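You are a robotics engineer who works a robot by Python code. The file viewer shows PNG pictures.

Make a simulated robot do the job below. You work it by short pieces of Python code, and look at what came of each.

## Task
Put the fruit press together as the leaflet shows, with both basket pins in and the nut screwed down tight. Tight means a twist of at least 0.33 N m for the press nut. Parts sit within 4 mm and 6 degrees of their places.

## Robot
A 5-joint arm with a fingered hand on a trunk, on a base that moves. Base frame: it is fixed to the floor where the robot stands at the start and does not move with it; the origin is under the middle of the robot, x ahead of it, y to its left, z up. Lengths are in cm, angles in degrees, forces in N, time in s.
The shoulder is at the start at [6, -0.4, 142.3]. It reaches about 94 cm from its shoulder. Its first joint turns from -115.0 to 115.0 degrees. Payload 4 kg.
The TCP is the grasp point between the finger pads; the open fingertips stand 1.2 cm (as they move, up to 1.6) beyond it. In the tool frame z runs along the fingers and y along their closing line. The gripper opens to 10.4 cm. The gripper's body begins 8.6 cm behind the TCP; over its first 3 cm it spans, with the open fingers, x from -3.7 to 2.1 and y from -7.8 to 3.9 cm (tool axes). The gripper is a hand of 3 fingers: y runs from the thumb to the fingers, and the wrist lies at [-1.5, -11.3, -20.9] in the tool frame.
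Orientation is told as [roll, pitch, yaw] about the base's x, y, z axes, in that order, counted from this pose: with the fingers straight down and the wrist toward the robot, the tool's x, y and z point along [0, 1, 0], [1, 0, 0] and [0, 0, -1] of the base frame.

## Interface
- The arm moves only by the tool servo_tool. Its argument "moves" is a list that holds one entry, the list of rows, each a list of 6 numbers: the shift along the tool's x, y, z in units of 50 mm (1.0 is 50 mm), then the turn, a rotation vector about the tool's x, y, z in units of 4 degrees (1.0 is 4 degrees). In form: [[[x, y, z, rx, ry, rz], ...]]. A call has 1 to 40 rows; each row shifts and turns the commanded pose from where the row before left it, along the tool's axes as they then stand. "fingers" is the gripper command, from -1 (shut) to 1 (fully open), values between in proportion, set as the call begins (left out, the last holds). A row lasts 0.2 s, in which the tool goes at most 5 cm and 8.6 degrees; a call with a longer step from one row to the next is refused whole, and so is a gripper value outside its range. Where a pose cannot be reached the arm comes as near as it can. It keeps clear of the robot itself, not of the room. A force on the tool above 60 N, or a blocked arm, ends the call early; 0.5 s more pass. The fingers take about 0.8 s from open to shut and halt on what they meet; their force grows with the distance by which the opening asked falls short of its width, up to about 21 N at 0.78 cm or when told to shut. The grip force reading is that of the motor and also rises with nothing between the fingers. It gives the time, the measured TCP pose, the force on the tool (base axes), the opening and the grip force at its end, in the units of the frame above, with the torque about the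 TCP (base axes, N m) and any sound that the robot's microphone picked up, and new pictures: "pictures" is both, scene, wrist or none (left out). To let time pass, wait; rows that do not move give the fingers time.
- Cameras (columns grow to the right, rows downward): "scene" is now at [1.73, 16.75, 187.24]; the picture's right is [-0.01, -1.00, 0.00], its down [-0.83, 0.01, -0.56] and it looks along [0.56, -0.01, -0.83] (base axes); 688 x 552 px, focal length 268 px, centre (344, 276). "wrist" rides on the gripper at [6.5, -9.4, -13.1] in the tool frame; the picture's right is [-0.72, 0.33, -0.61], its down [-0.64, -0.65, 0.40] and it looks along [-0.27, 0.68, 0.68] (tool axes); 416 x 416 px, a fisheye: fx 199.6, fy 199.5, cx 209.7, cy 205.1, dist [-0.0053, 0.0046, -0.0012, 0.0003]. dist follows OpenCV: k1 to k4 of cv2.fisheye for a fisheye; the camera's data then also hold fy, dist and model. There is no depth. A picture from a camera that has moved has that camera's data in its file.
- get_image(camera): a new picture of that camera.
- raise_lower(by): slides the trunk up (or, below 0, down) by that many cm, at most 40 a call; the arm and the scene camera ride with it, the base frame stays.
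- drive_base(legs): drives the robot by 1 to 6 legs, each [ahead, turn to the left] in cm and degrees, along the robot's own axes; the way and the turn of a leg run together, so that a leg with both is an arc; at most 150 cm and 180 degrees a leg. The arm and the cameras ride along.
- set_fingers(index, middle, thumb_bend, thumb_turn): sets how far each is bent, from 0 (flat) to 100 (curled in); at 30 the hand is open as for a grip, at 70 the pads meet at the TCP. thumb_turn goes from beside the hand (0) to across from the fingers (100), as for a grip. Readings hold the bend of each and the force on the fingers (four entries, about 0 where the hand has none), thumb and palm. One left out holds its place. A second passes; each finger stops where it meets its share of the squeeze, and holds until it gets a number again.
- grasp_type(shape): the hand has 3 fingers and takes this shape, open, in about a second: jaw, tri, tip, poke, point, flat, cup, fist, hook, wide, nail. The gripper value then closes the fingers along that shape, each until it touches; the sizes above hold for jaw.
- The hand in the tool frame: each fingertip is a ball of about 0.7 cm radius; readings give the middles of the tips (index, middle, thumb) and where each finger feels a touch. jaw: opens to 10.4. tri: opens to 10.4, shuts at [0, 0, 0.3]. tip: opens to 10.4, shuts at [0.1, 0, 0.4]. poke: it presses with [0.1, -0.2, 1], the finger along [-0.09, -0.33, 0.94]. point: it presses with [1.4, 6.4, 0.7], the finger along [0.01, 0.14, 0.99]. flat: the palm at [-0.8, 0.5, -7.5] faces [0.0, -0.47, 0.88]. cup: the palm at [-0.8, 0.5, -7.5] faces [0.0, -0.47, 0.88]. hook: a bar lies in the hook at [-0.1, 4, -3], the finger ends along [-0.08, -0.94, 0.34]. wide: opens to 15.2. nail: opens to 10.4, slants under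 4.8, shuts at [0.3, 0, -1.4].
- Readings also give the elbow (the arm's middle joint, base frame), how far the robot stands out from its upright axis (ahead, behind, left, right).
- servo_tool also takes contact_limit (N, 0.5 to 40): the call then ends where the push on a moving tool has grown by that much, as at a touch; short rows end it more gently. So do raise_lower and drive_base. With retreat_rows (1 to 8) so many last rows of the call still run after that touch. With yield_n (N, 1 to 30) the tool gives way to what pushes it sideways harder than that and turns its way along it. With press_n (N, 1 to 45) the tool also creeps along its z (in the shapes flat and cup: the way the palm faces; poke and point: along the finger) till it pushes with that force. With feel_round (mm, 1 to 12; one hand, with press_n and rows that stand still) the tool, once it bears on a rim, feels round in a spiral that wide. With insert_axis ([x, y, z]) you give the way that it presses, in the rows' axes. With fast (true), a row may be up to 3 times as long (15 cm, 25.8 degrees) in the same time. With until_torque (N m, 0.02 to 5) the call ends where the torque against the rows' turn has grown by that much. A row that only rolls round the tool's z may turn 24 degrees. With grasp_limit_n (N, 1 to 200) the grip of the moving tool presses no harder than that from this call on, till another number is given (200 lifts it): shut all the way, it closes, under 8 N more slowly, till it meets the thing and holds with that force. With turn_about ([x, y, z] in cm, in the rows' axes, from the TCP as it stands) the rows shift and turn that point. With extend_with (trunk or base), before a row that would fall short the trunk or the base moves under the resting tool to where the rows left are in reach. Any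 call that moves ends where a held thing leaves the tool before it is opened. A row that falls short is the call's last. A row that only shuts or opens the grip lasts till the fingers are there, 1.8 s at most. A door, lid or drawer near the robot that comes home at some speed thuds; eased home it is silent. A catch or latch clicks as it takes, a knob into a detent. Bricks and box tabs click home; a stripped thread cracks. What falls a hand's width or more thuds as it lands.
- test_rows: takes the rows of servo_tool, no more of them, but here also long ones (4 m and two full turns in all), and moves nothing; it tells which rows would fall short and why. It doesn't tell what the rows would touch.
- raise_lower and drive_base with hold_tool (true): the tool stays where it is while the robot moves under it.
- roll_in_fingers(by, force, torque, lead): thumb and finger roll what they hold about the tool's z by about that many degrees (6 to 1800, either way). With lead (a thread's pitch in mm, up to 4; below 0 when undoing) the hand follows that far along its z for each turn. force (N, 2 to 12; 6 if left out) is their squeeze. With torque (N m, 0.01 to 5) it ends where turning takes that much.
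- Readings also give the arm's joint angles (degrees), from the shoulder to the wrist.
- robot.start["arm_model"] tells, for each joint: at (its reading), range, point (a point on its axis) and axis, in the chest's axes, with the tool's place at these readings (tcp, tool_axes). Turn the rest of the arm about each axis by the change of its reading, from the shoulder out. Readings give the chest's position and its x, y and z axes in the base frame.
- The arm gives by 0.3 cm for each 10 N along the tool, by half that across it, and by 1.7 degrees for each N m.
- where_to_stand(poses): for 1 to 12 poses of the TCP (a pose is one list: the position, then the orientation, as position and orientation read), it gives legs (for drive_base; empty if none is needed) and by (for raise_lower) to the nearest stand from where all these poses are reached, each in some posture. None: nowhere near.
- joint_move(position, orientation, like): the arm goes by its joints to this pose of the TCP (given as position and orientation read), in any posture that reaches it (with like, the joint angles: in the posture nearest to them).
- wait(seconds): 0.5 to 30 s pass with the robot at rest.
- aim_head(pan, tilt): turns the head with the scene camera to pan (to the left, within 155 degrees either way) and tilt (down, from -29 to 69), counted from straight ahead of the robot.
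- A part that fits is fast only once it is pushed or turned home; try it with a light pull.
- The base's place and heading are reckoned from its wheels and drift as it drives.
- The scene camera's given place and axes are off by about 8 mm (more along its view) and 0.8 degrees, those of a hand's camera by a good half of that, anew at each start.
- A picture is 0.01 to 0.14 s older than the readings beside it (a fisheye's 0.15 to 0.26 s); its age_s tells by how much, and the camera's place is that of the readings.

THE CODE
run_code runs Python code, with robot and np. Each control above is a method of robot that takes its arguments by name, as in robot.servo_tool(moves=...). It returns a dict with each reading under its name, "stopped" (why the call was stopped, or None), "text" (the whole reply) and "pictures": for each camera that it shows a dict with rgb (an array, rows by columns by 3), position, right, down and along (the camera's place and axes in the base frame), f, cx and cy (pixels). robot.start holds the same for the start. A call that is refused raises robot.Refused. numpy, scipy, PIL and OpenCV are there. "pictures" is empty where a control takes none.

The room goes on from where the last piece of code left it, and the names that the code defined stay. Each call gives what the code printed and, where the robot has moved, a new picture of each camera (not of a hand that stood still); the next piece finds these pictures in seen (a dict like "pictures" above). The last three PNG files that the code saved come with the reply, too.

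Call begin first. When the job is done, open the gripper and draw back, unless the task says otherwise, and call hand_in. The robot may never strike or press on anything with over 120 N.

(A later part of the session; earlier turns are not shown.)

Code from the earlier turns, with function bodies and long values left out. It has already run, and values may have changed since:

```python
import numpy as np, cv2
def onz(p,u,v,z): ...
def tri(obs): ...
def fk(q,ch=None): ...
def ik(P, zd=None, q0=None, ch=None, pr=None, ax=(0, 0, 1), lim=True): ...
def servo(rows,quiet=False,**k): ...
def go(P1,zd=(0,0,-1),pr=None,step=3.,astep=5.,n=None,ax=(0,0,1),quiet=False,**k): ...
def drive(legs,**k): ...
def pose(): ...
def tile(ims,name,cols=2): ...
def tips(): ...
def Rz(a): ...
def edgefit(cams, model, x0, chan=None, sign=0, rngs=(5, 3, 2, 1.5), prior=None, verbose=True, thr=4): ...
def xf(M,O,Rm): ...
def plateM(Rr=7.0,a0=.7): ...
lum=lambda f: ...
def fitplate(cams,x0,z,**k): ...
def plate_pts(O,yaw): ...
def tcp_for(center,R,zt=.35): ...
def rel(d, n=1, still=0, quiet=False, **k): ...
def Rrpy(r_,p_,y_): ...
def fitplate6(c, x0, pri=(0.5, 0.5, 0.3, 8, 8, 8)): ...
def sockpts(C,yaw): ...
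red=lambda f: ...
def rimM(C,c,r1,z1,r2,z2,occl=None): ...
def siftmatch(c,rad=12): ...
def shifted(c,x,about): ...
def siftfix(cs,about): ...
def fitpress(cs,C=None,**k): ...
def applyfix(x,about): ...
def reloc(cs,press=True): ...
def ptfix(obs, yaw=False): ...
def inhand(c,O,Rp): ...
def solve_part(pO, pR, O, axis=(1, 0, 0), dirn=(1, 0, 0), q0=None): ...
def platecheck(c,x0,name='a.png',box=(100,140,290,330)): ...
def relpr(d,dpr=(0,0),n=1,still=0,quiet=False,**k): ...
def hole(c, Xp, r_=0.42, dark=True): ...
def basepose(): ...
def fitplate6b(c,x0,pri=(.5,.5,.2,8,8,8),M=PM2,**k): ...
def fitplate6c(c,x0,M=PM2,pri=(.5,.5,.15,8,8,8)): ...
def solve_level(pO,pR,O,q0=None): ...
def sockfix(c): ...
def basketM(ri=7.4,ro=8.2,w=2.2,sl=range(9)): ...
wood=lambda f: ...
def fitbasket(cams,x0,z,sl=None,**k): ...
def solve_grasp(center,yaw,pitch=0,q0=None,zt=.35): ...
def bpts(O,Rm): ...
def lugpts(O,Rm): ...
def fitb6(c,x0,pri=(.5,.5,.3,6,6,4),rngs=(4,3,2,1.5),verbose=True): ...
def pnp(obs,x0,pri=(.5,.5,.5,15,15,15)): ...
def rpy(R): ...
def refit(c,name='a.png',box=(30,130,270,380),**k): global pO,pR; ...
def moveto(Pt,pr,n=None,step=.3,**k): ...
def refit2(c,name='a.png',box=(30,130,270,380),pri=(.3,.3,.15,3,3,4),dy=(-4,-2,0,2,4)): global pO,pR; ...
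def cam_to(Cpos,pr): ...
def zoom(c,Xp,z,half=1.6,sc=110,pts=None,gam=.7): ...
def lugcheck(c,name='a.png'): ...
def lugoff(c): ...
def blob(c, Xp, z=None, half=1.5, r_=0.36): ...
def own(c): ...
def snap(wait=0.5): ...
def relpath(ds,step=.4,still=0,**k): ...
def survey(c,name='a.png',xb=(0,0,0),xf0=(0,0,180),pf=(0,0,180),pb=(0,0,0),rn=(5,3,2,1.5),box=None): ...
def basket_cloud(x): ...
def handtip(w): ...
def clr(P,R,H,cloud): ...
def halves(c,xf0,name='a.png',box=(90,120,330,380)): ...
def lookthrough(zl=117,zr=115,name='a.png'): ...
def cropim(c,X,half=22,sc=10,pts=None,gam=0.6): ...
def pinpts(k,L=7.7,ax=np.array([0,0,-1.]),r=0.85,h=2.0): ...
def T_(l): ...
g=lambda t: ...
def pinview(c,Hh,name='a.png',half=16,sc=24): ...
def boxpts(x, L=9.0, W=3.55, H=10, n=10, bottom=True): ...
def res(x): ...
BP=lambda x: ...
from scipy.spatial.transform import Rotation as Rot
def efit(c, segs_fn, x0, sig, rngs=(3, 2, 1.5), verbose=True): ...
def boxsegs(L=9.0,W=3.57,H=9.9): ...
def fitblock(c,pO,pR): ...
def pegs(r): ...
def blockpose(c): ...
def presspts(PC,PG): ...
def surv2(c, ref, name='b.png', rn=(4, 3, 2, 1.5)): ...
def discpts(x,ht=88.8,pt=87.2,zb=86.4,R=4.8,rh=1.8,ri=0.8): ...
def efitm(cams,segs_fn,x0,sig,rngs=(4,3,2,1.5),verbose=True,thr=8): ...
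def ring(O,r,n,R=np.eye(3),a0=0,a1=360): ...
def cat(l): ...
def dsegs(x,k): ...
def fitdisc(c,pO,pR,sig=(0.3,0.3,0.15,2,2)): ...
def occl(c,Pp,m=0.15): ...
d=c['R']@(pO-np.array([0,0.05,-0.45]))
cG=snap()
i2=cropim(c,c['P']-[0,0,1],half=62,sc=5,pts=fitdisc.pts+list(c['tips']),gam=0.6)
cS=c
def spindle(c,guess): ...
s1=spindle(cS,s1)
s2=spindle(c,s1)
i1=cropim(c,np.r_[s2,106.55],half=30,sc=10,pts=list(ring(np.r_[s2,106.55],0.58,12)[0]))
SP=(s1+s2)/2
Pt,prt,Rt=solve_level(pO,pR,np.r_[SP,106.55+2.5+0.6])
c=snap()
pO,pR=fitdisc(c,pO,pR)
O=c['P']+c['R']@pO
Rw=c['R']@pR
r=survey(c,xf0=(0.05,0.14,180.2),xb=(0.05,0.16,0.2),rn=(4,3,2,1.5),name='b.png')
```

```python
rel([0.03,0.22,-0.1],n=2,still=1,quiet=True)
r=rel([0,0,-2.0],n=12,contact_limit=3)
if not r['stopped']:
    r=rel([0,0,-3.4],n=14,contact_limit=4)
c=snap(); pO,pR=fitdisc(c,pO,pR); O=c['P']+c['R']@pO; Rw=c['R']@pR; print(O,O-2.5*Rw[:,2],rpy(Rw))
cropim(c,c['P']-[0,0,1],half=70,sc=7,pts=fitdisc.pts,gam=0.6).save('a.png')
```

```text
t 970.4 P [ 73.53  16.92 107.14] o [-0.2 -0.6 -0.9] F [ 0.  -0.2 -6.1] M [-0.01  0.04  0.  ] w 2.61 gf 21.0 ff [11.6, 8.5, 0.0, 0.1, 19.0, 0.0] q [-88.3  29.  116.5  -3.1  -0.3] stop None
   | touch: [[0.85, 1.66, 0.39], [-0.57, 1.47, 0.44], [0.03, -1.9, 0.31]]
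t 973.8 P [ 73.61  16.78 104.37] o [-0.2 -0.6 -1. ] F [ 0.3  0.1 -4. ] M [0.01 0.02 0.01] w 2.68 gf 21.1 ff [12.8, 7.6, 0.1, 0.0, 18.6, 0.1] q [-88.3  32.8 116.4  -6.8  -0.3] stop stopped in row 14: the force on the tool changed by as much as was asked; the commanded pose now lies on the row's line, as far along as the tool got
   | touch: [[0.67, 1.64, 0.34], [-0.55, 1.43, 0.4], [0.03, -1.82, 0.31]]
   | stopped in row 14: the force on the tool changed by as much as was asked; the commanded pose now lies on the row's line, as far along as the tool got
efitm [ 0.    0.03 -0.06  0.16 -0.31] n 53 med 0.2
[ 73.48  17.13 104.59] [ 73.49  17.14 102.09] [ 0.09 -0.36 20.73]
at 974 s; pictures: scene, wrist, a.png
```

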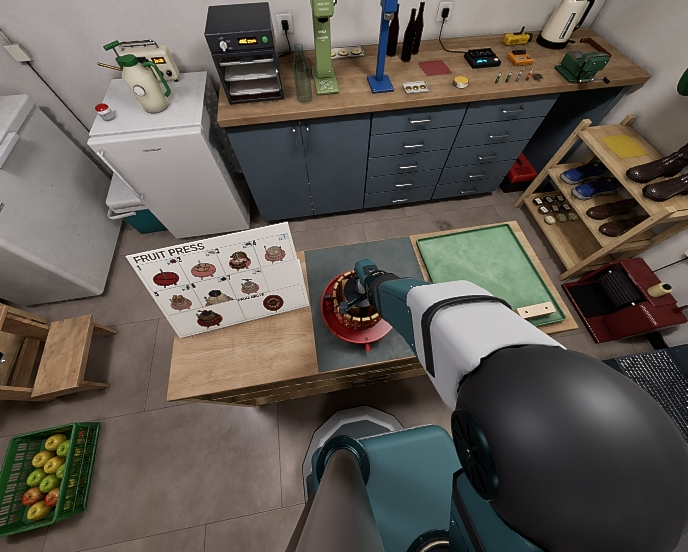

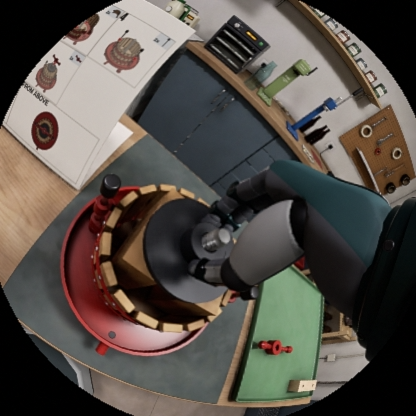

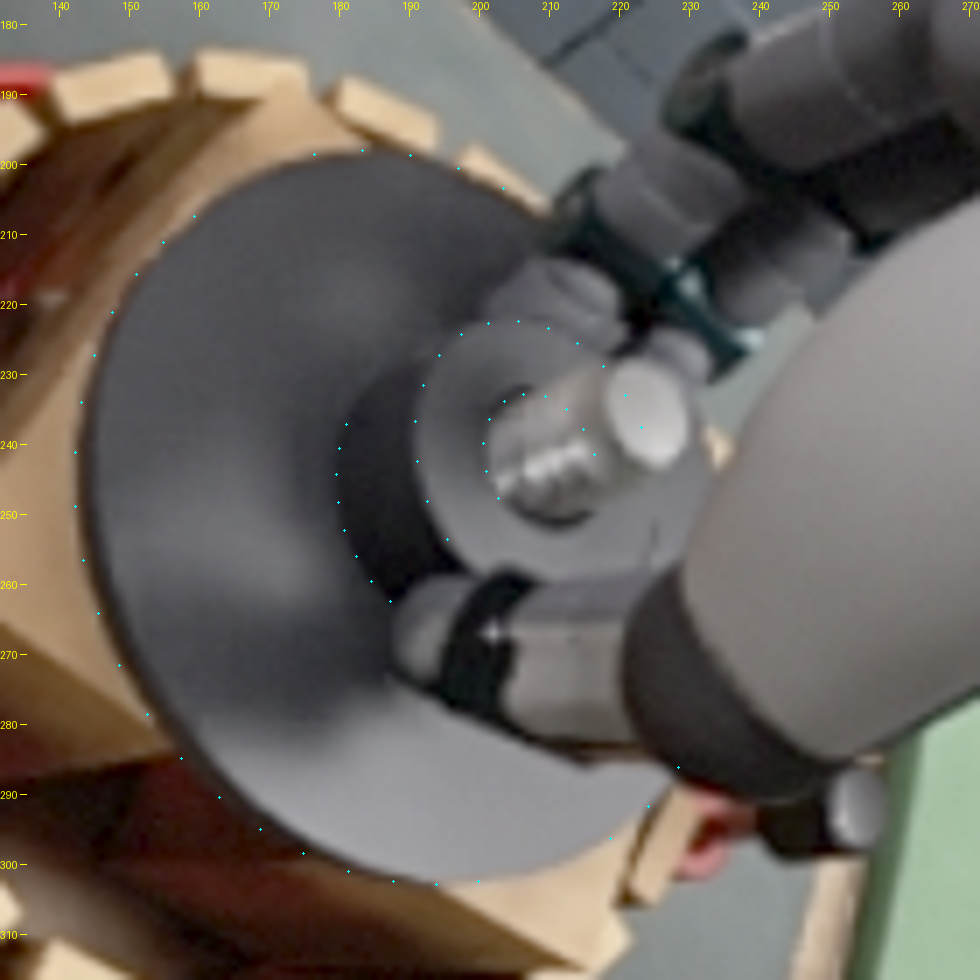

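```python
r=servo([[0]*6]*4,fingers=0.2)
rel([0,0,4.0],n=6,quiet=True,contact_limit=3)
go([70,19,109],pr=(143,0),quiet=True)
c1=snap()
go([67,12,105],pr=(130,0),quiet=True)
c2=snap()
go([72,11,112],pr=(143,0),quiet=True)
c3=snap()
X=np.array([73.62,17.05,105.3])
tile([cropim(c_,X,half=30,sc=10,gam=0.7) for c_ in (c1,c2,c3)],'a.png',cols=2)
for j in robot.start['arm_model']['joints'] if isinstance(robot.start['arm_model'],dict) and 'joints' in robot.start['arm_model'] else [robot.start['arm_model']]: print(j)
```

```text
t 976.0 P [ 73.62  16.79 104.34] o [-0.2 -0.6 -1. ] F [-0.1  0.4 -0.4] M [-0.02 -0.02 -0.01] w 6.27 gf 0.0 ff [0.1, 0.0, 0.1, 0.1, 0.0, 0.0] q [-88.3  32.9 116.4  -6.9  -0.3] stop None
   | mean force: [0.41, -0.15, -0.51]
{'at': [-3.02, 148.42, 0.0, 52.59, 0.0, -115.13, 5.37], 'range': [[-112.0, 112.0], [-18.0, 155.0], [0.0, 0.0], [2.0, 147.0], [0.0, 0.0], [-115.0, 115.0], [-172.0, 172.0]], 'point': [[6.0, -0.01, -9.99], [6.0, -0.01, 0.01], [11.32, 0.27, -8.67], [20.57, 0.76, -30.86], [19.99, 0.73, -42.79], [11.36, 0.28, -65.31], [18.33, 0.64, -64.8]], 'axis': [[0.0, 0.0001, -1.0], [-0.0527, 0.9986, 0.0001], [0.0, 0.0, 0.0], [-0.0527, 0.9986, 0.0001], [0.0, 0.0, 0.0], [-0.0527, 0.9986, 0.0001], [0.996, 0.0526, 0.0719]], 'slides': [False, False, False, False, False, False, False], 'tcp': [34.95, 3.36, -66.98], 'tool_axes': [[-0.0592, 0.9939, 0.0935], [0.5463, -0.0461, 0.8363], [0.8355, 0.1006, -0.5402]]}
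at 983 s; pictures: scene, wrist, a.png
```

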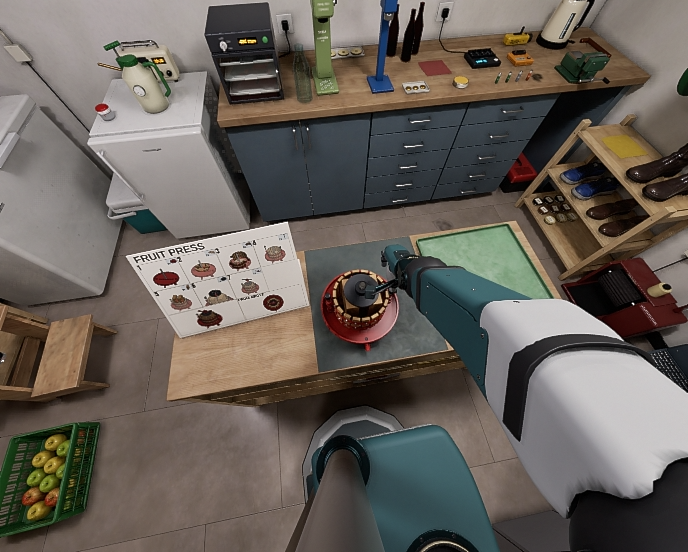

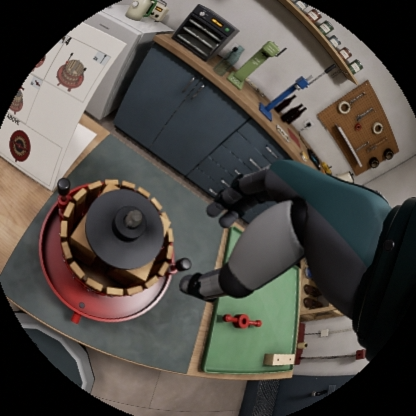

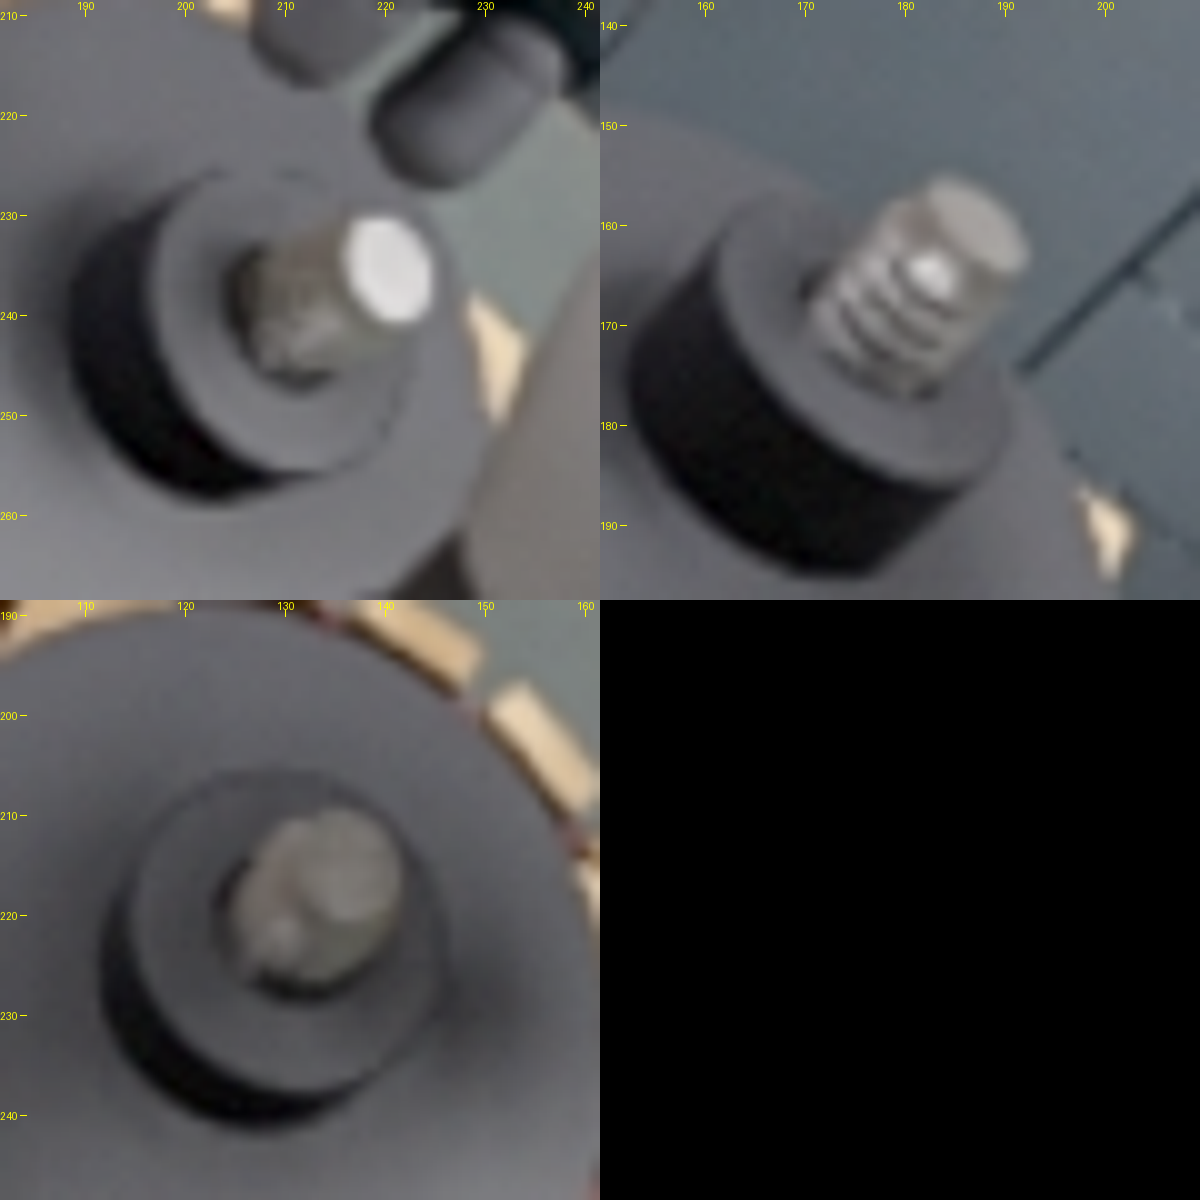

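```python
go([72,2,113],pr=(143,0),quiet=True)
r=drive([[30,0]])
c=snap(); _=reloc([c],press=False); print(basepose(),pose()[0])
N0=np.array([72.23,-18.71,88.7])
NV=[]
for P,pr in (([72.2,-18.7,96],(143,0)),([80,-26,98],(146,0)),([67,-16,91.5],(132,0)),([66,-27,94],(140,0))):
    go(P,pr=pr,quiet=True); NV.append(snap())
tile([cropim(c,N0-[0,0,1],half=64,sc=5,gam=0.7) for c in NV],'a.png',cols=2)
```

```text
t 987.2 P [ 72.35 -28.52 112.95] o [  0.   -0.1 -16.8] F [-0.4 -0.1 -0.6] M [ 0.07 -0.03  0.02] w 6.25 gf 0.2 ff [0.1, 0.0, 0.0, 0.0, 0.0, 0.0] q [-72.6  22.7 114.    6.3  -0.1] stop None
base [22.84, -1.64, -68.2] out [28.6, 28.6, 59.5, 32.6]
sift [ 0.32 -0.1  -0.33] n [332] near 16 med 0.28
fix [ 0.32 -0.1  -0.33]
[ 19.35  -7.7  -89.87] [ 72.34 -28.57 113.  ]
at 996 s; pictures: scene, wrist, a.png
```

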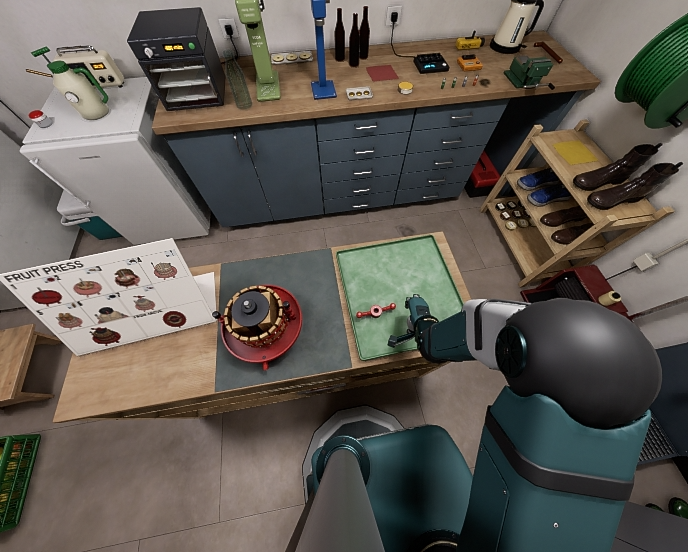

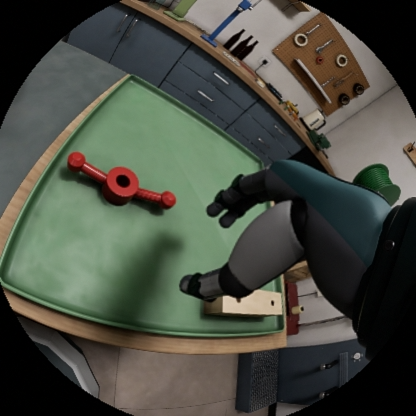

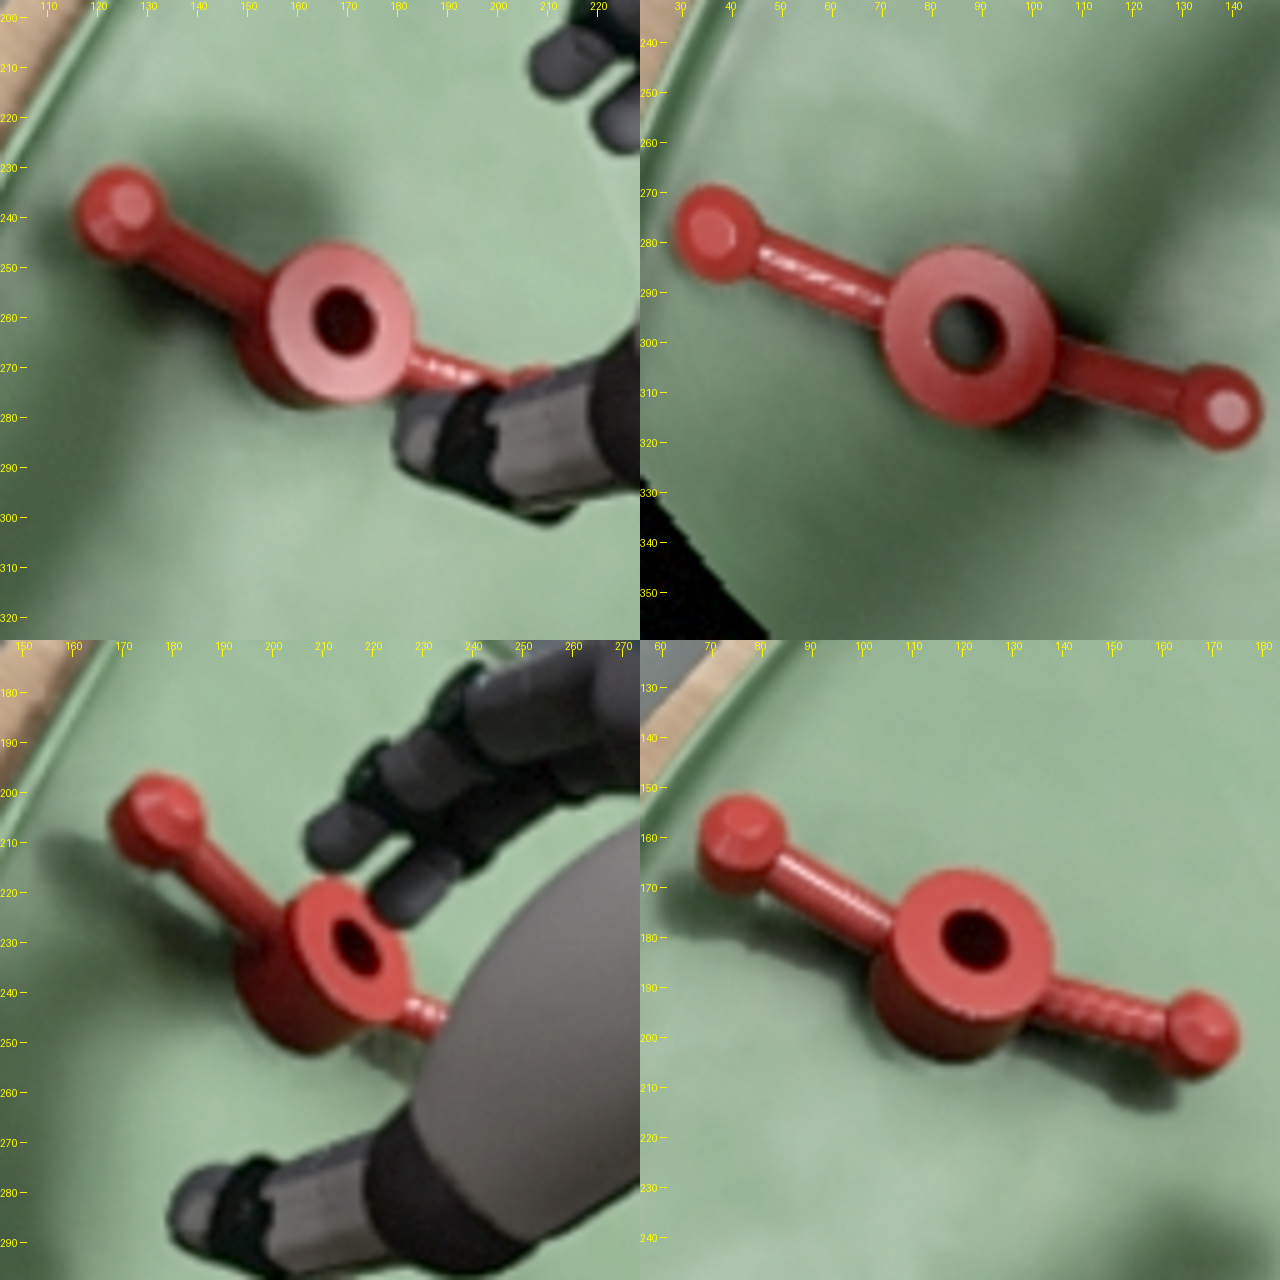

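```python
T2=lambda l: tri([(NV[i],)+p for i,p in l])
kl=T2([(0,(126.7,237.5)),(1,(36.2,277.3)),(2,(178,201.5)),(3,(76.3,158.2))]); kr=T2([(1,(139.2,313.6)),(3,(167.5,197.7))]); hh=T2([(0,(169,260.7)),(1,(87,298.6)),(2,(216.7,231.2)),(3,(122.3,180.6))])
print(kl,kr,hh,sep='\n')
def nutsegs(O,Rw,cam,p):
    # O hub top centre; local x along bar. p: rh, ri, H, rb, zb, Rk, rk, zk
    rh,ri,H,rb,zb,Rk,rk,zk=p
    v=Rw.T@(cam-O); az=np.degrees(np.arctan2(v[1],v[0])); ez=Rw[:,2]; ex=Rw[:,0]
    l=[ring(O,ri,14,Rw),ring(O,rh,24,Rw)]
    if np.hypot(v[0],v[1])/v[2]>0.3: l.append(ring(O-H*ez,rh,8,Rw,az-45,az+45))
    for s_ in (1,-1):
        for t in np.linspace(2.6,4.2,5):
            C=O+ex*s_*t+ez*zb; w=np.cross(ex,cam-C); w/=np.linalg.norm(w)
            l.append((np.array([C+rb*w,C-rb*w]),np.array([ex,ex])))
        # knob: silhouette as a ball
        C=O+ex*s_*Rk+ez*zk; d=(cam-C)/np.linalg.norm(cam-C); e1=ex*s_-d*(d@ex*s_); e1/=np.linalg.norm(e1); e2=np.cross(d,e1)
        l.append(ring(C,rk,11,np.c_[e1,e2,d],-125,125))
    return cat(l)
p0=[1.85,0.75,2.3,0.55,-0.8,5.65,1.03,-0.8]
def nsegs(x,k):
    O=np.array(x[:3])
    if k>0: O=O+x[12+3*(k-1):15+3*(k-1)]
    Pp,Tt=nutsegs(O,Rz(x[3]),NV[k]['position'],x[4:12]); return Pp[VIS[k]],Tt[VIS[k]]
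x0=np.r_[hh[0],95.5,p0,[0]*9]
VIS=[~occl(c_,nutsegs(hh[0],Rz(95.5),c_['position'],p0)[0],0.25) for c_ in NV]
xn=efitm(NV,nsegs,x0,[1,1,1,5]+[0.5]*8+[0.15]*9)
tile([cropim(c_,N0-[0,0,1],half=64,sc=5,gam=0.7,pts=list(nsegs(xn,k)[0])) for k,c_ in enumerate(NV)],'a.png',cols=2)
```

```text
(array([ 71.69, -12.98,  89.11]), [array([-1.2, -0.2]), array([-0.6, -1.1]), array([1.3, 1.4]), array([ 0.3, -0.1])])
(array([ 72.61, -24.36,  89.13]), [array([-2. , -0.8]), array([1.9, 0.6])])
(array([ 72.08, -18.68,  88.81]), [array([0.3, 0.2]), array([-1. , -0.6]), array([-0.1,  0.1]), array([0.6, 0.3])])
efitm [ 72.07 -18.68  88.84  95.12   1.87   0.8    2.29   0.56  -0.75   5.65   1.02  -0.16  -0.01  -0.15   0.02   0.     0.03  -0.01   0.02   0.05  -0.02] n 281 med 0.18
at 996 s; pictures: a.png
```

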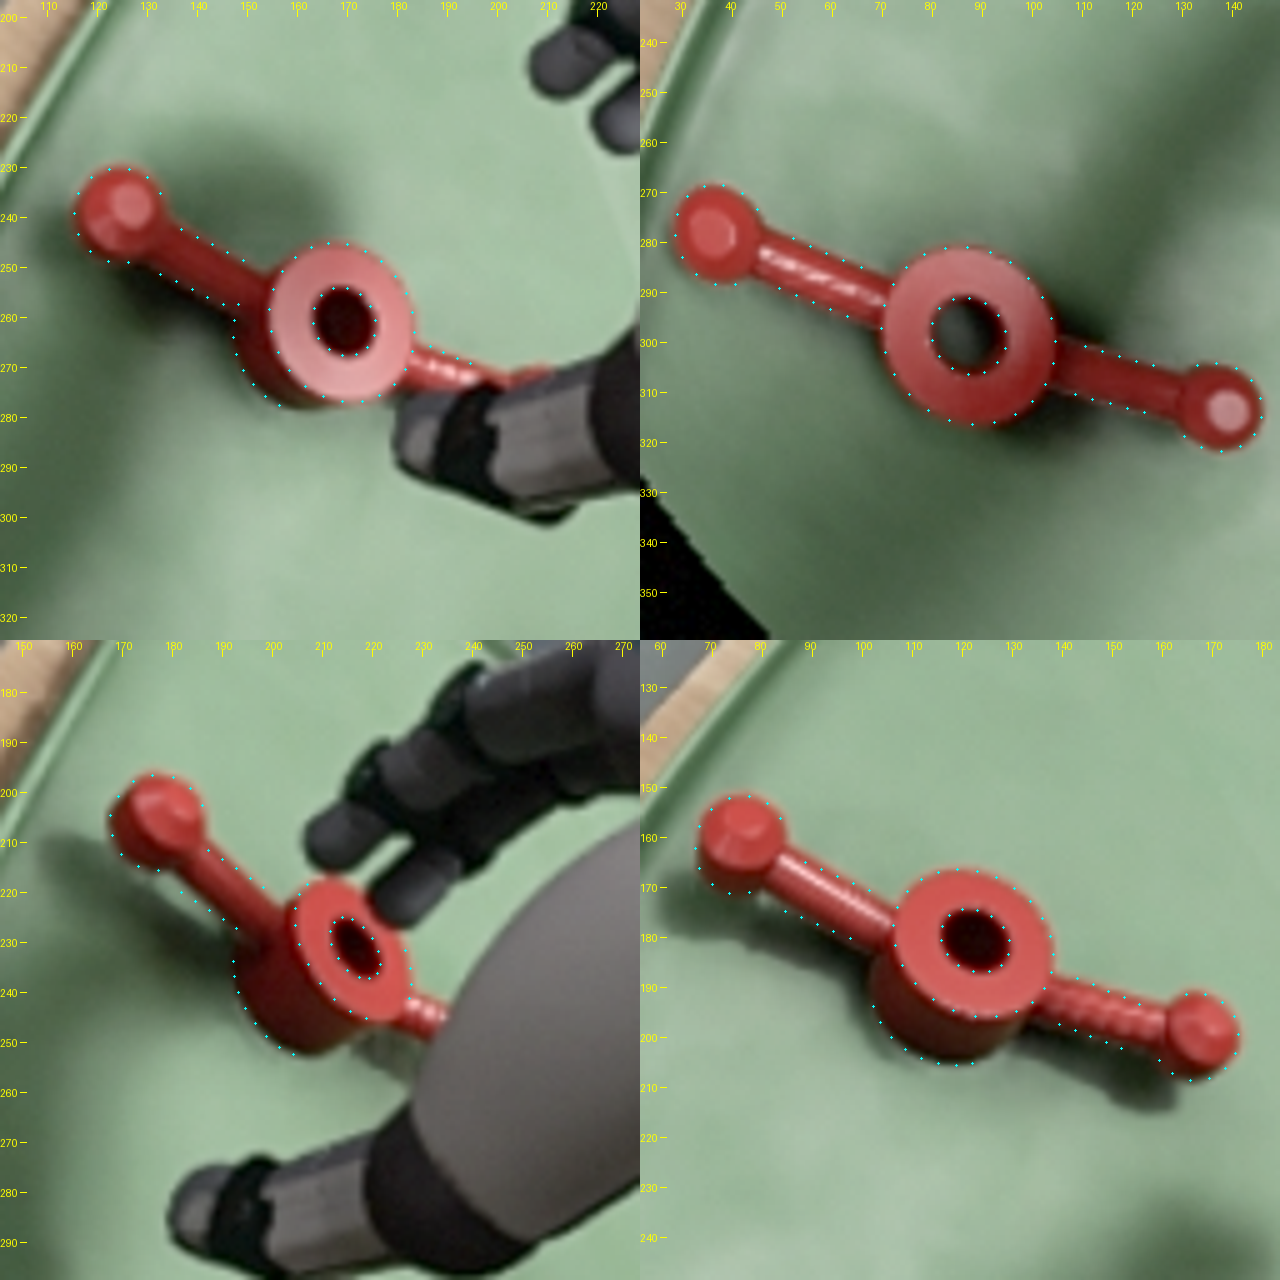

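```python
def nutsegs(O,Rw,cam,p):
    rh,ri,H,rb,zb,Rk,rk,zk,sl=p
    v=Rw.T@(cam-O); az=np.degrees(np.arctan2(v[1],v[0])); ez=Rw[:,2]; ex=Rw[:,0]
    l=[ring(O,ri,14,Rw),ring(O,rh,24,Rw)]
    l.append(ring(O-H*ez,rh,8,Rw,az-45,az+45))
    for s_ in (1,-1):
        ax=ex*s_+sl*ez; ax/=np.linalg.norm(ax)
        for t in np.linspace(2.5,4.3,6):
            C=O+ex*s_*t+ez*(zb+sl*(t-3.4)); w=np.cross(ax,cam-C); w/=np.linalg.norm(w)
            l.append((np.array([C+rb*w,C-rb*w]),np.array([ax,ax])))
        C=O+ex*s_*Rk+ez*zk; d=(cam-C)/np.linalg.norm(cam-C); e1=ex*s_-d*(d@ex*s_); e1/=np.linalg.norm(e1); e2=np.cross(d,e1)
        l.append(ring(C,rk,11,np.c_[e1,e2,d],-125,125))
    return cat(l)
p0=list(xn[4:12])+[0.1]
def nsegs(x,k):
    O=np.array(x[:3])
    if k>0: O=O+x[13+3*(k-1):16+3*(k-1)]
    Pp,Tt=nutsegs(O,Rz(x[3]),NV[k]['position'],x[4:13]); return Pp[VIS[k]],Tt[VIS[k]]
VIS=[~occl(c_,nutsegs(xn[:3],Rz(xn[3]),c_['position'],p0)[0],0.25) for c_ in NV]
VIS[1][38:46]=False
xn=efitm(NV,nsegs,np.r_[xn[:4],p0,xn[12:]],[1,1,1,5]+[0.5]*9+[0.15]*9,rngs=(2,1.5))
NP=list(xn[4:13]); N0=xn[:3].copy()
def fitnut(c,O0,R0,sig=(0.3,0.3,0.15,2,2,3),rngs=(3,2,1.5),m=0.15):
    def mk(x): return O0+R0@x[:3], R0@Rot.from_rotvec(np.radians(x[3:6])).as_matrix()
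    sf=lambda x: nutsegs(*mk(x),c['position'],NP)
    vis=~occl(c,sf(np.zeros(6))[0],m)
    x=efitm([c],lambda x,k:tuple(a[vis] for a in sf(x)),np.zeros(6),sig,rngs=rngs)
    fitnut.pts=list(sf(x)[0][vis]); return mk(x)
q,_=ik(N0,pr=(143,0)); Rg=fk(q)[1]
Pg=N0+[0,0,-1.05]-Rg@np.array([0,0.05,0.35])
go([68,-23,97],pr=(143,0),quiet=True)
go(Pg+[0,0,6],pr=(143,0),quiet=True)
go(Pg+[0,0,2.5],pr=(143,0),quiet=True)
c=snap(); O,Rw=fitnut(c,N0,Rz(xn[3]),sig=(0.3,0.3,0.1,0.3,0.3,2)); pO,pR=inhand(c,O,Rw); print(O,rpy(Rw),pO)
cropim(c,O-[0,0,1],half=64,sc=8,pts=fitnut.pts+list(c['tips']),gam=0.6).save('a.png')
```

```text
efitm [ 72.07 -18.68  88.84  95.16   1.87   0.8    2.29   0.56  -0.71   5.65   1.02  -0.16   0.24  -0.    -0.15   0.03   0.01   0.03  -0.01   0.03   0.05  -0.02] n 295 med 0.17
efitm [ 0.02  0.01  0.04  0.   -0.01  0.2 ] n 64 med 0.13
[ 72.06 -18.67  88.88] [ 0.   -0.01 95.36] [-0.06  0.11  1.86]
at 1000 s; pictures: scene, wrist, a.png
```

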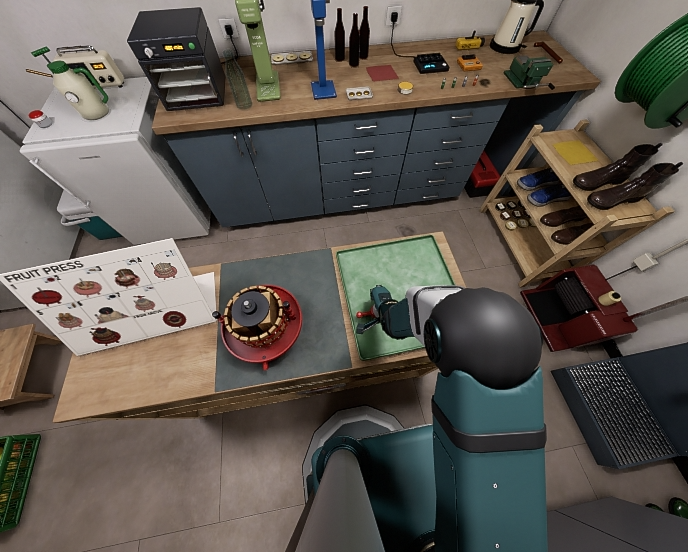

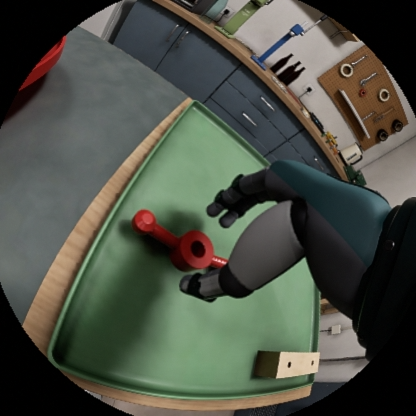

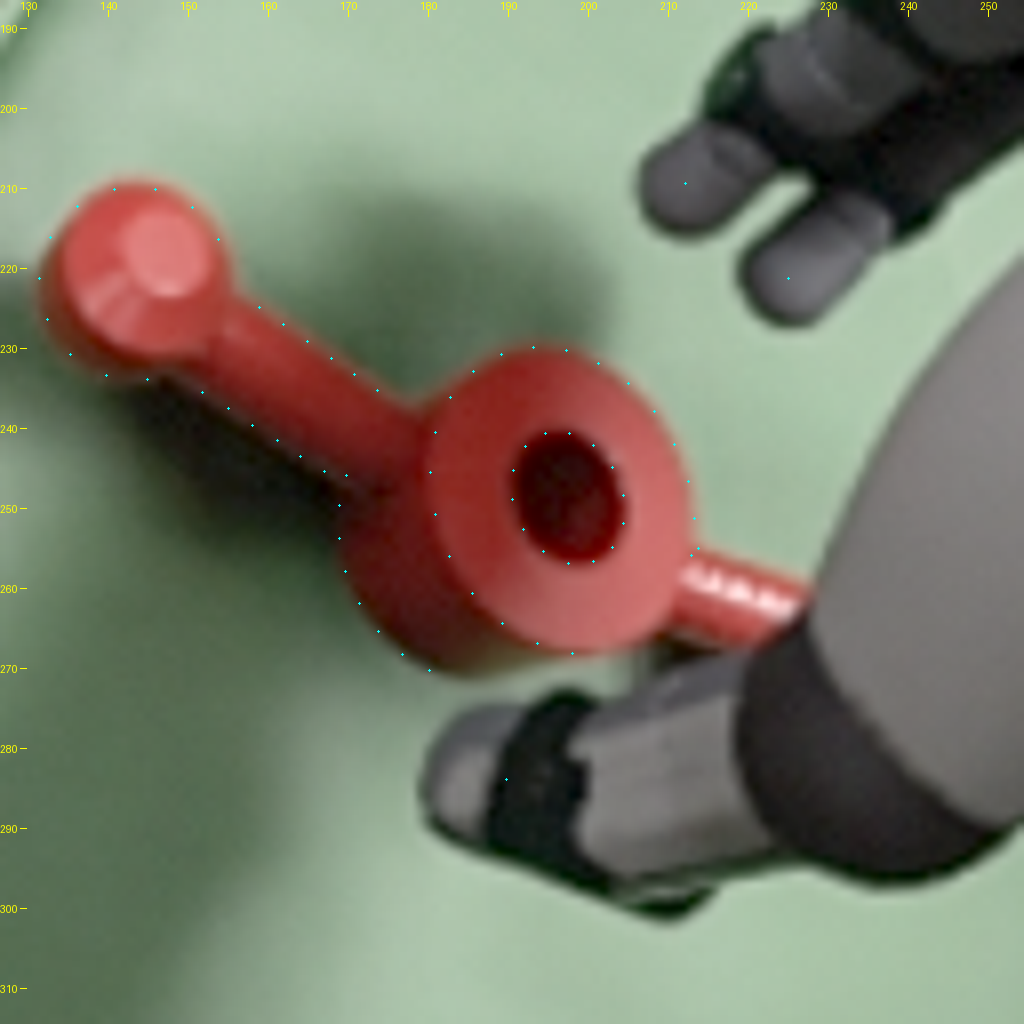

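```python
d=c['R']@(pO-np.array([0.1,0.0,-0.6])); print(d)
r=rel(d,n=6,still=1,contact_limit=3)
r=servo([[0]*6]*3,fingers=-1,grasp_limit_n=7)
r=servo([[0]*6]*4,fingers=-1,grasp_limit_n=200)
cG=snap(); O,Rw=fitnut(cG,cG['P']+cG['R']@np.array([0.12,0,-0.6]),Rw); pO,pR=inhand(cG,O,Rw); print(pO,rpy(Rw))
i1=cropim(cG,O,half=70,sc=5,pts=fitnut.pts+list(cG['tips']),gam=0.6)
r=rel([0,0,3],n=6,still=3)
c=snap(); O,Rw=fitnut(c,c['P']+c['R']@pO,c['R']@pR); pO,pR=inhand(c,O,Rw); print(pO,rpy(Rw))
i2=cropim(c,O,half=70,sc=5,pts=fitnut.pts+list(c['tips']),gam=0.6)
tile([i1,i2],'a.png')
```

```text
[ 0.09 -0.16 -2.46]
t 1002.0 P [ 71.88 -18.73  88.38] o [ 0.  -0.1 -7.2] F [0.1 0.8 0.2] M [ 0.01 -0.04 -0.01] w 6.25 gf 0.0 ff [0.0, 0.1, 0.0, 0.0, 0.0, 0.0] q [-82.7  56.1 111.7 -24.9   0.1] stop None
t 1003.8 P [ 71.89 -18.74  88.36] o [ 0.1 -0.1 -7.2] F [ 1.   0.4 -0.2] M [-0.   -0.01 -0.03] w 3.16 gf 5.0 ff [2.6, 2.5, 0.1, 0.0, 4.1, 0.1] q [-82.7  56.1 111.7 -24.9   0.1] stop None
   | mean force: [0.28, -0.01, 0.25]
   | touch: [[0.61, 1.79, 0.37], [-0.8, 1.64, 0.28], [-0.07, -1.89, 0.32]]
t 1004.7 P [ 71.89 -18.72  88.37] o [ 0.1 -0.1 -7.2] F [ 0.1  1.1 -0.2] M [ 0.01 -0.01  0.  ] w 2.88 gf 15.2 ff [6.0, 6.9, 0.1, 0.1, 13.0, 0.0] q [-82.7  56.1 111.7 -24.9   0.1] stop None
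   | mean force: [0.16, 0.63, -0.05]
   | touch: [[0.6, 1.73, 0.31], [-0.97, 1.61, 0.39], [-0.11, -1.91, 0.27]]
efitm [ 0.05  0.17  0.03 -0.02 -0.77  0.27] n 50 med 0.17
[ 0.14 -0.18 -0.63] [-0.02 -0.78 95.63]
t 1007.1 P [ 72.08 -18.78  91.37] o [ 0.1 -0.1 -7.2] F [ 0.3 -0.3 -2.5] M [0.02 0.01 0.02] w 2.68 gf 21.1 ff [9.1, 10.7, 0.0, 0.0, 20.0, 0.0] q [-82.7  51.3 113.9 -22.3   0.1] stop None
   | mean force: [0.17, -0.17, -2.62]
   | touch: [[0.72, 1.73, 0.38], [-0.77, 1.56, 0.4], [-0.13, -1.86, 0.28]]
efitm [-0.04  0.   -0.03 -0.5   0.17 -0.76] n 51 med 0.22
[ 0.1  -0.17 -0.6 ] [-0.45 -0.69 94.82]
at 1008 s; pictures: scene, wrist, a.png
```

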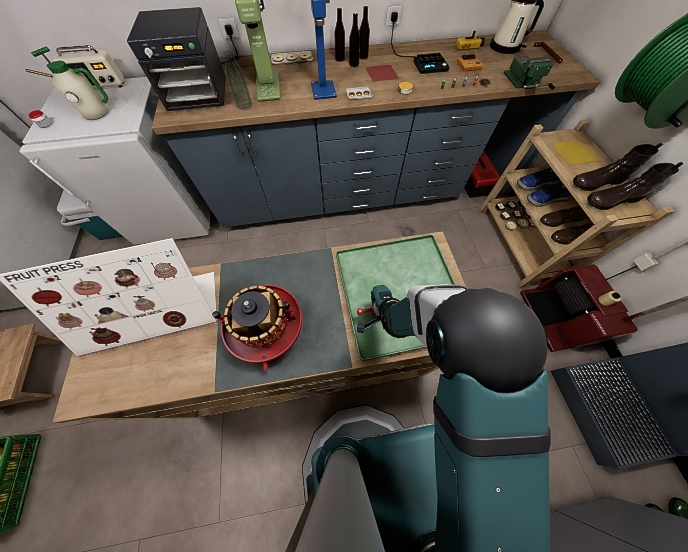

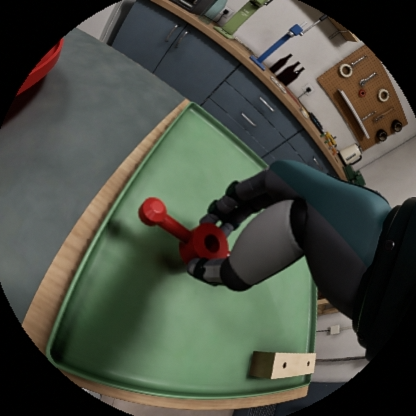

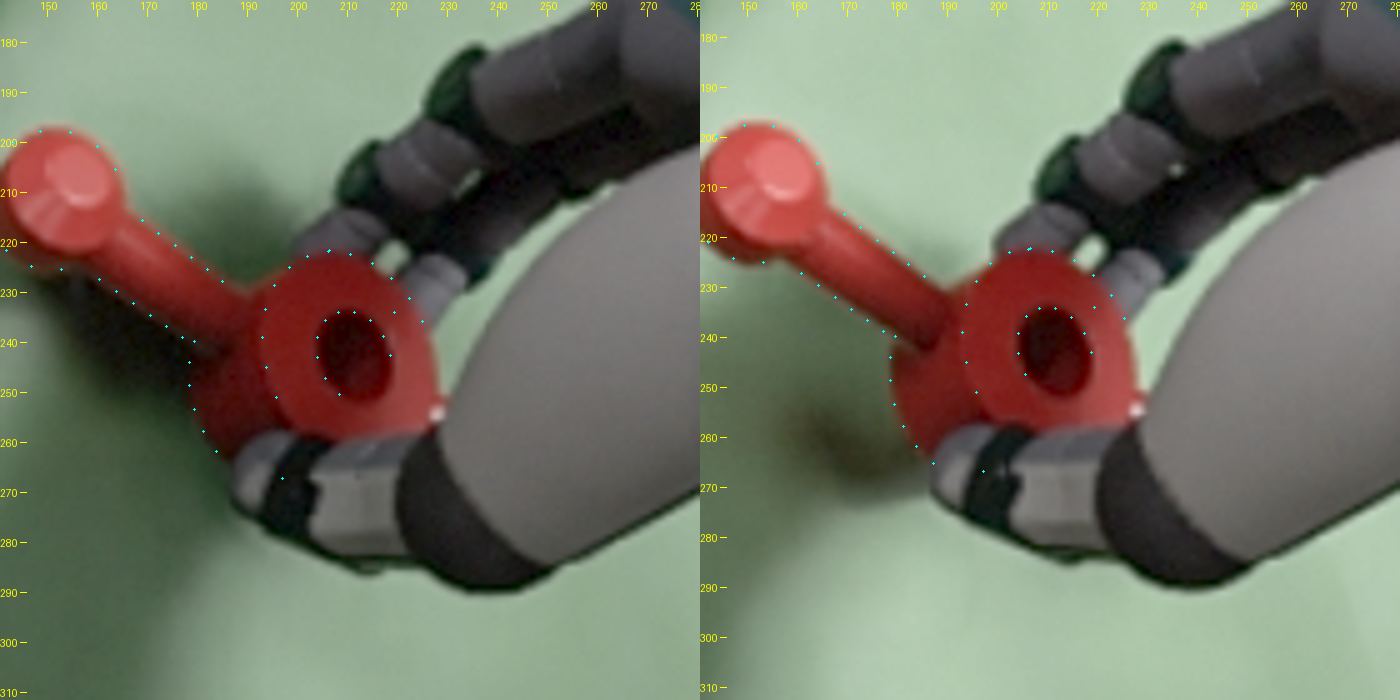

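```python
go(pose()[0]+[0,0,10],pr=(143,0),step=2,quiet=True)
go([74,-28,113],pr=(143,0),step=2,quiet=True)
r=drive([[-33.5,0]])
c=snap(); _=reloc([c],press=False); print(basepose(),pose()[0])
go([76,8,111],pr=(143,0),step=2,quiet=True)
c1=snap()
go([75,12.5,110],pr=(143,0),step=2,quiet=True)
c2=snap()
def fithub(c,guess):
    # disc hub + spindle top
    def sf0(x):
        O=np.array([x[0],x[1],104.65+x[4]]); v=c['position']-O; az=np.degrees(np.arctan2(v[1],v[0]))
        return cat([ring([x[2],x[3],106.55+x[4]],0.58,16),ring(O,1.84,24),ring(O-[0,0,1.8],5.02,24,a0=az+70,a1=az+290),ring(O-[0,0,1.8],1.84,8,a0=az-50,a1=az+50)])
    x0=np.r_[guess,guess,0]; vis=~occl(c,sf0(x0)[0])
    x=efitm([c],lambda x,k:tuple(a[vis] for a in sf0(x)),x0,[1,1,1,1,0.05],rngs=(5,3,2,1.5)); fithub.pts=list(sf0(x)[0][vis]); return x
ims=[]
for c in (c1,c2):
    x=fithub(c,[73.75,17.1]); ims.append(cropim(c,np.array([73.75,17.1,105]),half=50,sc=7,pts=fithub.pts,gam=0.6))
tile(ims,'a.png')
```

```text
t 1013.7 P [ 74.26   4.65 112.86] o [ -0.1   0.4 -15.8] F [-0.3 -0.8 -2.7] M [-0.01  0.01  0.  ] w 2.63 gf 21.0 ff [8.2, 10.9, 0.1, 0.0, 18.7, 0.1] q [-73.7  25.2 110.    8.1  -0.4] stop None
   | touch: [[0.68, 1.75, 0.37], [-0.8, 1.47, 0.45], [0.02, -1.83, 0.34]]
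base [10.88, 28.45, -68.0] out [28.6, 28.6, 60.4, 32.6]
sift [ 0.29 -0.05 -0.11] n [228] near 9 med 0.4
fix [ 0.29 -0.05 -0.11]
[ 19.64  24.71 -89.77] [ 74.53   4.64 112.87]
efitm [74.02 17.19 74.09 17.13  0.23] n 59 med 0.29
efitm [73.98 17.33 73.75 17.21  0.18] n 60 med 0.27
at 1017 s; pictures: scene, wrist, a.png
```

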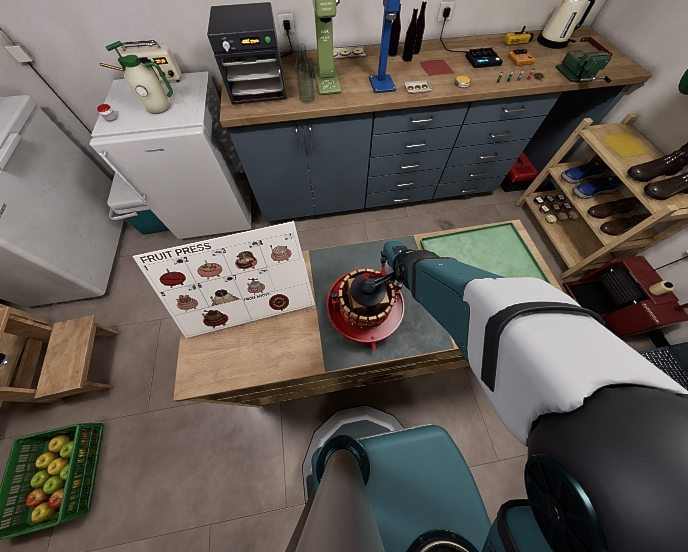

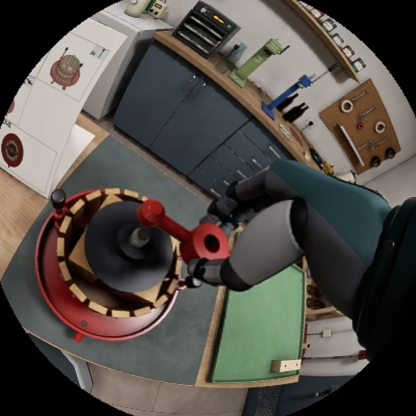

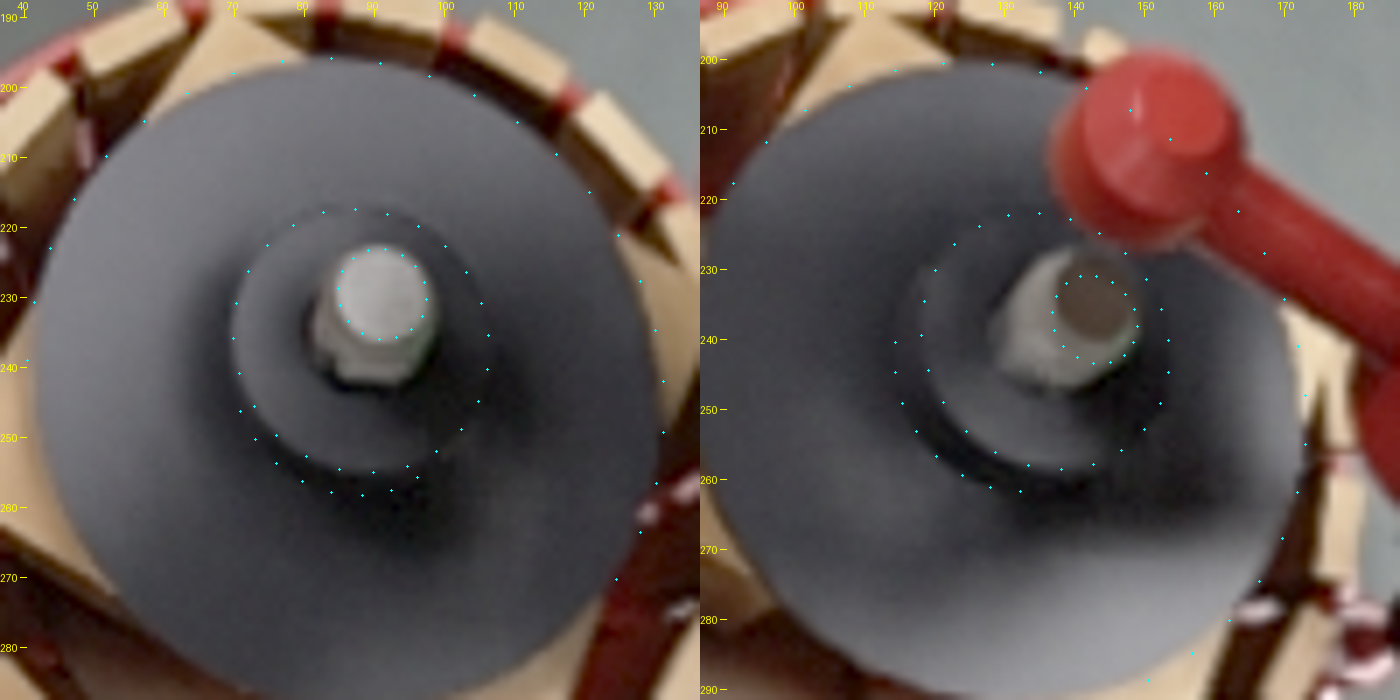

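```python
print(onz(c2,142.4,234.0,106.73),onz(c1,90.7,229.3,106.78))
c=c2
O,Rw=fitnut(c,c['P']+c['R']@pO,c['R']@pR); pO,pR=inhand(c,O,Rw); print(pO,rpy(Rw))
SP=np.array([74.05,17.2])
Pt,prt,Rt=solve_level(pO,pR,np.r_[SP,106.65+2.4+0.6])
go(Pt+[0,0,1],pr=prt,step=1.5,quiet=True)
go(Pt,pr=prt,step=0.5)
c=snap(); O,Rw=fitnut(c,c['P']+c['R']@pO,c['R']@pR); pO,pR=inhand(c,O,Rw); print(O,O-2.4*Rw[:,2],rpy(Rw))
def nut_occl(c,Pp,O,Rw):
    S=[(O-Rw[:,2]*z,1.95) for z in (0.3,1.2,2.1)]+[(O+Rw[:,0]*t+Rw[:,2]*(-0.71+0.24*(abs(t)-3.4)),0.7) for t in list(np.arange(2,5,.4))+list(-np.arange(2,5,.4))]+[(O+Rw[:,0]*t-0.16*Rw[:,2],1.2) for t in (5.65,-5.65)]
    Cw=np.array([s[0] for s in S]); rr=np.array([s[1] for s in S]); o=c['position']; out=[]
    for p in Pp:
        d=p-o; L=np.linalg.norm(d); d/=L; t=(Cw-o)@d; out.append(np.any((np.linalg.norm(Cw-o-t[:,None]*d,axis=1)<rr)&(t<L)))
    return np.array(out)
def fitdisc2(c,guess,O,Rw,dz=0.2,sz=0.05):
    def sf0(x):
        D=np.array([x[0],x[1],104.65+x[2]]); v=c['position']-D; az=np.degrees(np.arctan2(v[1],v[0]))
        return cat([ring(D,1.84,24),ring(D-[0,0,1.8],5.02,30,a0=az+80,a1=az+280),ring(D-[0,0,2.5],5.02,24,a0=az-60,a1=az+60),ring(D-[0,0,1.8],1.84,10,a0=az-60,a1=az+60)])
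    x0=np.r_[guess,dz]; Pp=sf0(x0)[0]; vis=~(occl(c,Pp)|nut_occl(c,Pp,O,Rw))
    x=efitm([c],lambda x,k:tuple(a[vis] for a in sf0(x)),x0,[1,1,sz],rngs=(3,2,1.5)); fitdisc2.pts=list(sf0(x)[0][vis]); return x
xd=fitdisc2(c,[74.0,17.26],O,Rw)
cropim(c,np.array([74,17.2,106]),half=64,sc=8,pts=fitnut.pts+fitdisc2.pts,gam=0.6).save('a.png')
```

```text
[ 73.98  17.38 106.73] [ 74.09  17.17 106.78]
efitm [-0.01 -0.01 -0.01 -0.11  1.39  1.09] n 49 med 0.12
[ 0.09 -0.16 -0.59] [-0.4   0.68 94.69]
q [-86.28  27.05 115.31   1.3    1.16] P [ 74.19  17.1  109.06] part rpy [ 0.   -0.   98.62] res 0.0
t 1019.8 P [ 74.19  17.29 109.08] o [ 1.1  0.6 -4.8] F [ 0.1  0.4 -3.3] M [-0.01  0.01 -0.02] w 2.69 gf 20.9 ff [8.4, 12.0, 0.0, 0.0, 19.2, 0.1] q [-86.4  26.8 115.5   1.2   1.7] stop None
   | touch: [[0.48, 1.6, 0.42], [-0.79, 1.61, 0.29], [-0.16, -1.94, 0.31]]
efitm [ 0.   -0.   -0.01 -0.12  0.2  -0.45] n 48 med 0.21
[ 73.98  17.38 109.81] [ 74.    17.39 107.41] [-0.28 -0.15 97.88]
efitm [74.04 17.31  0.19] n 48 med 0.25
at 1020 s; pictures: scene, wrist, a.png
```

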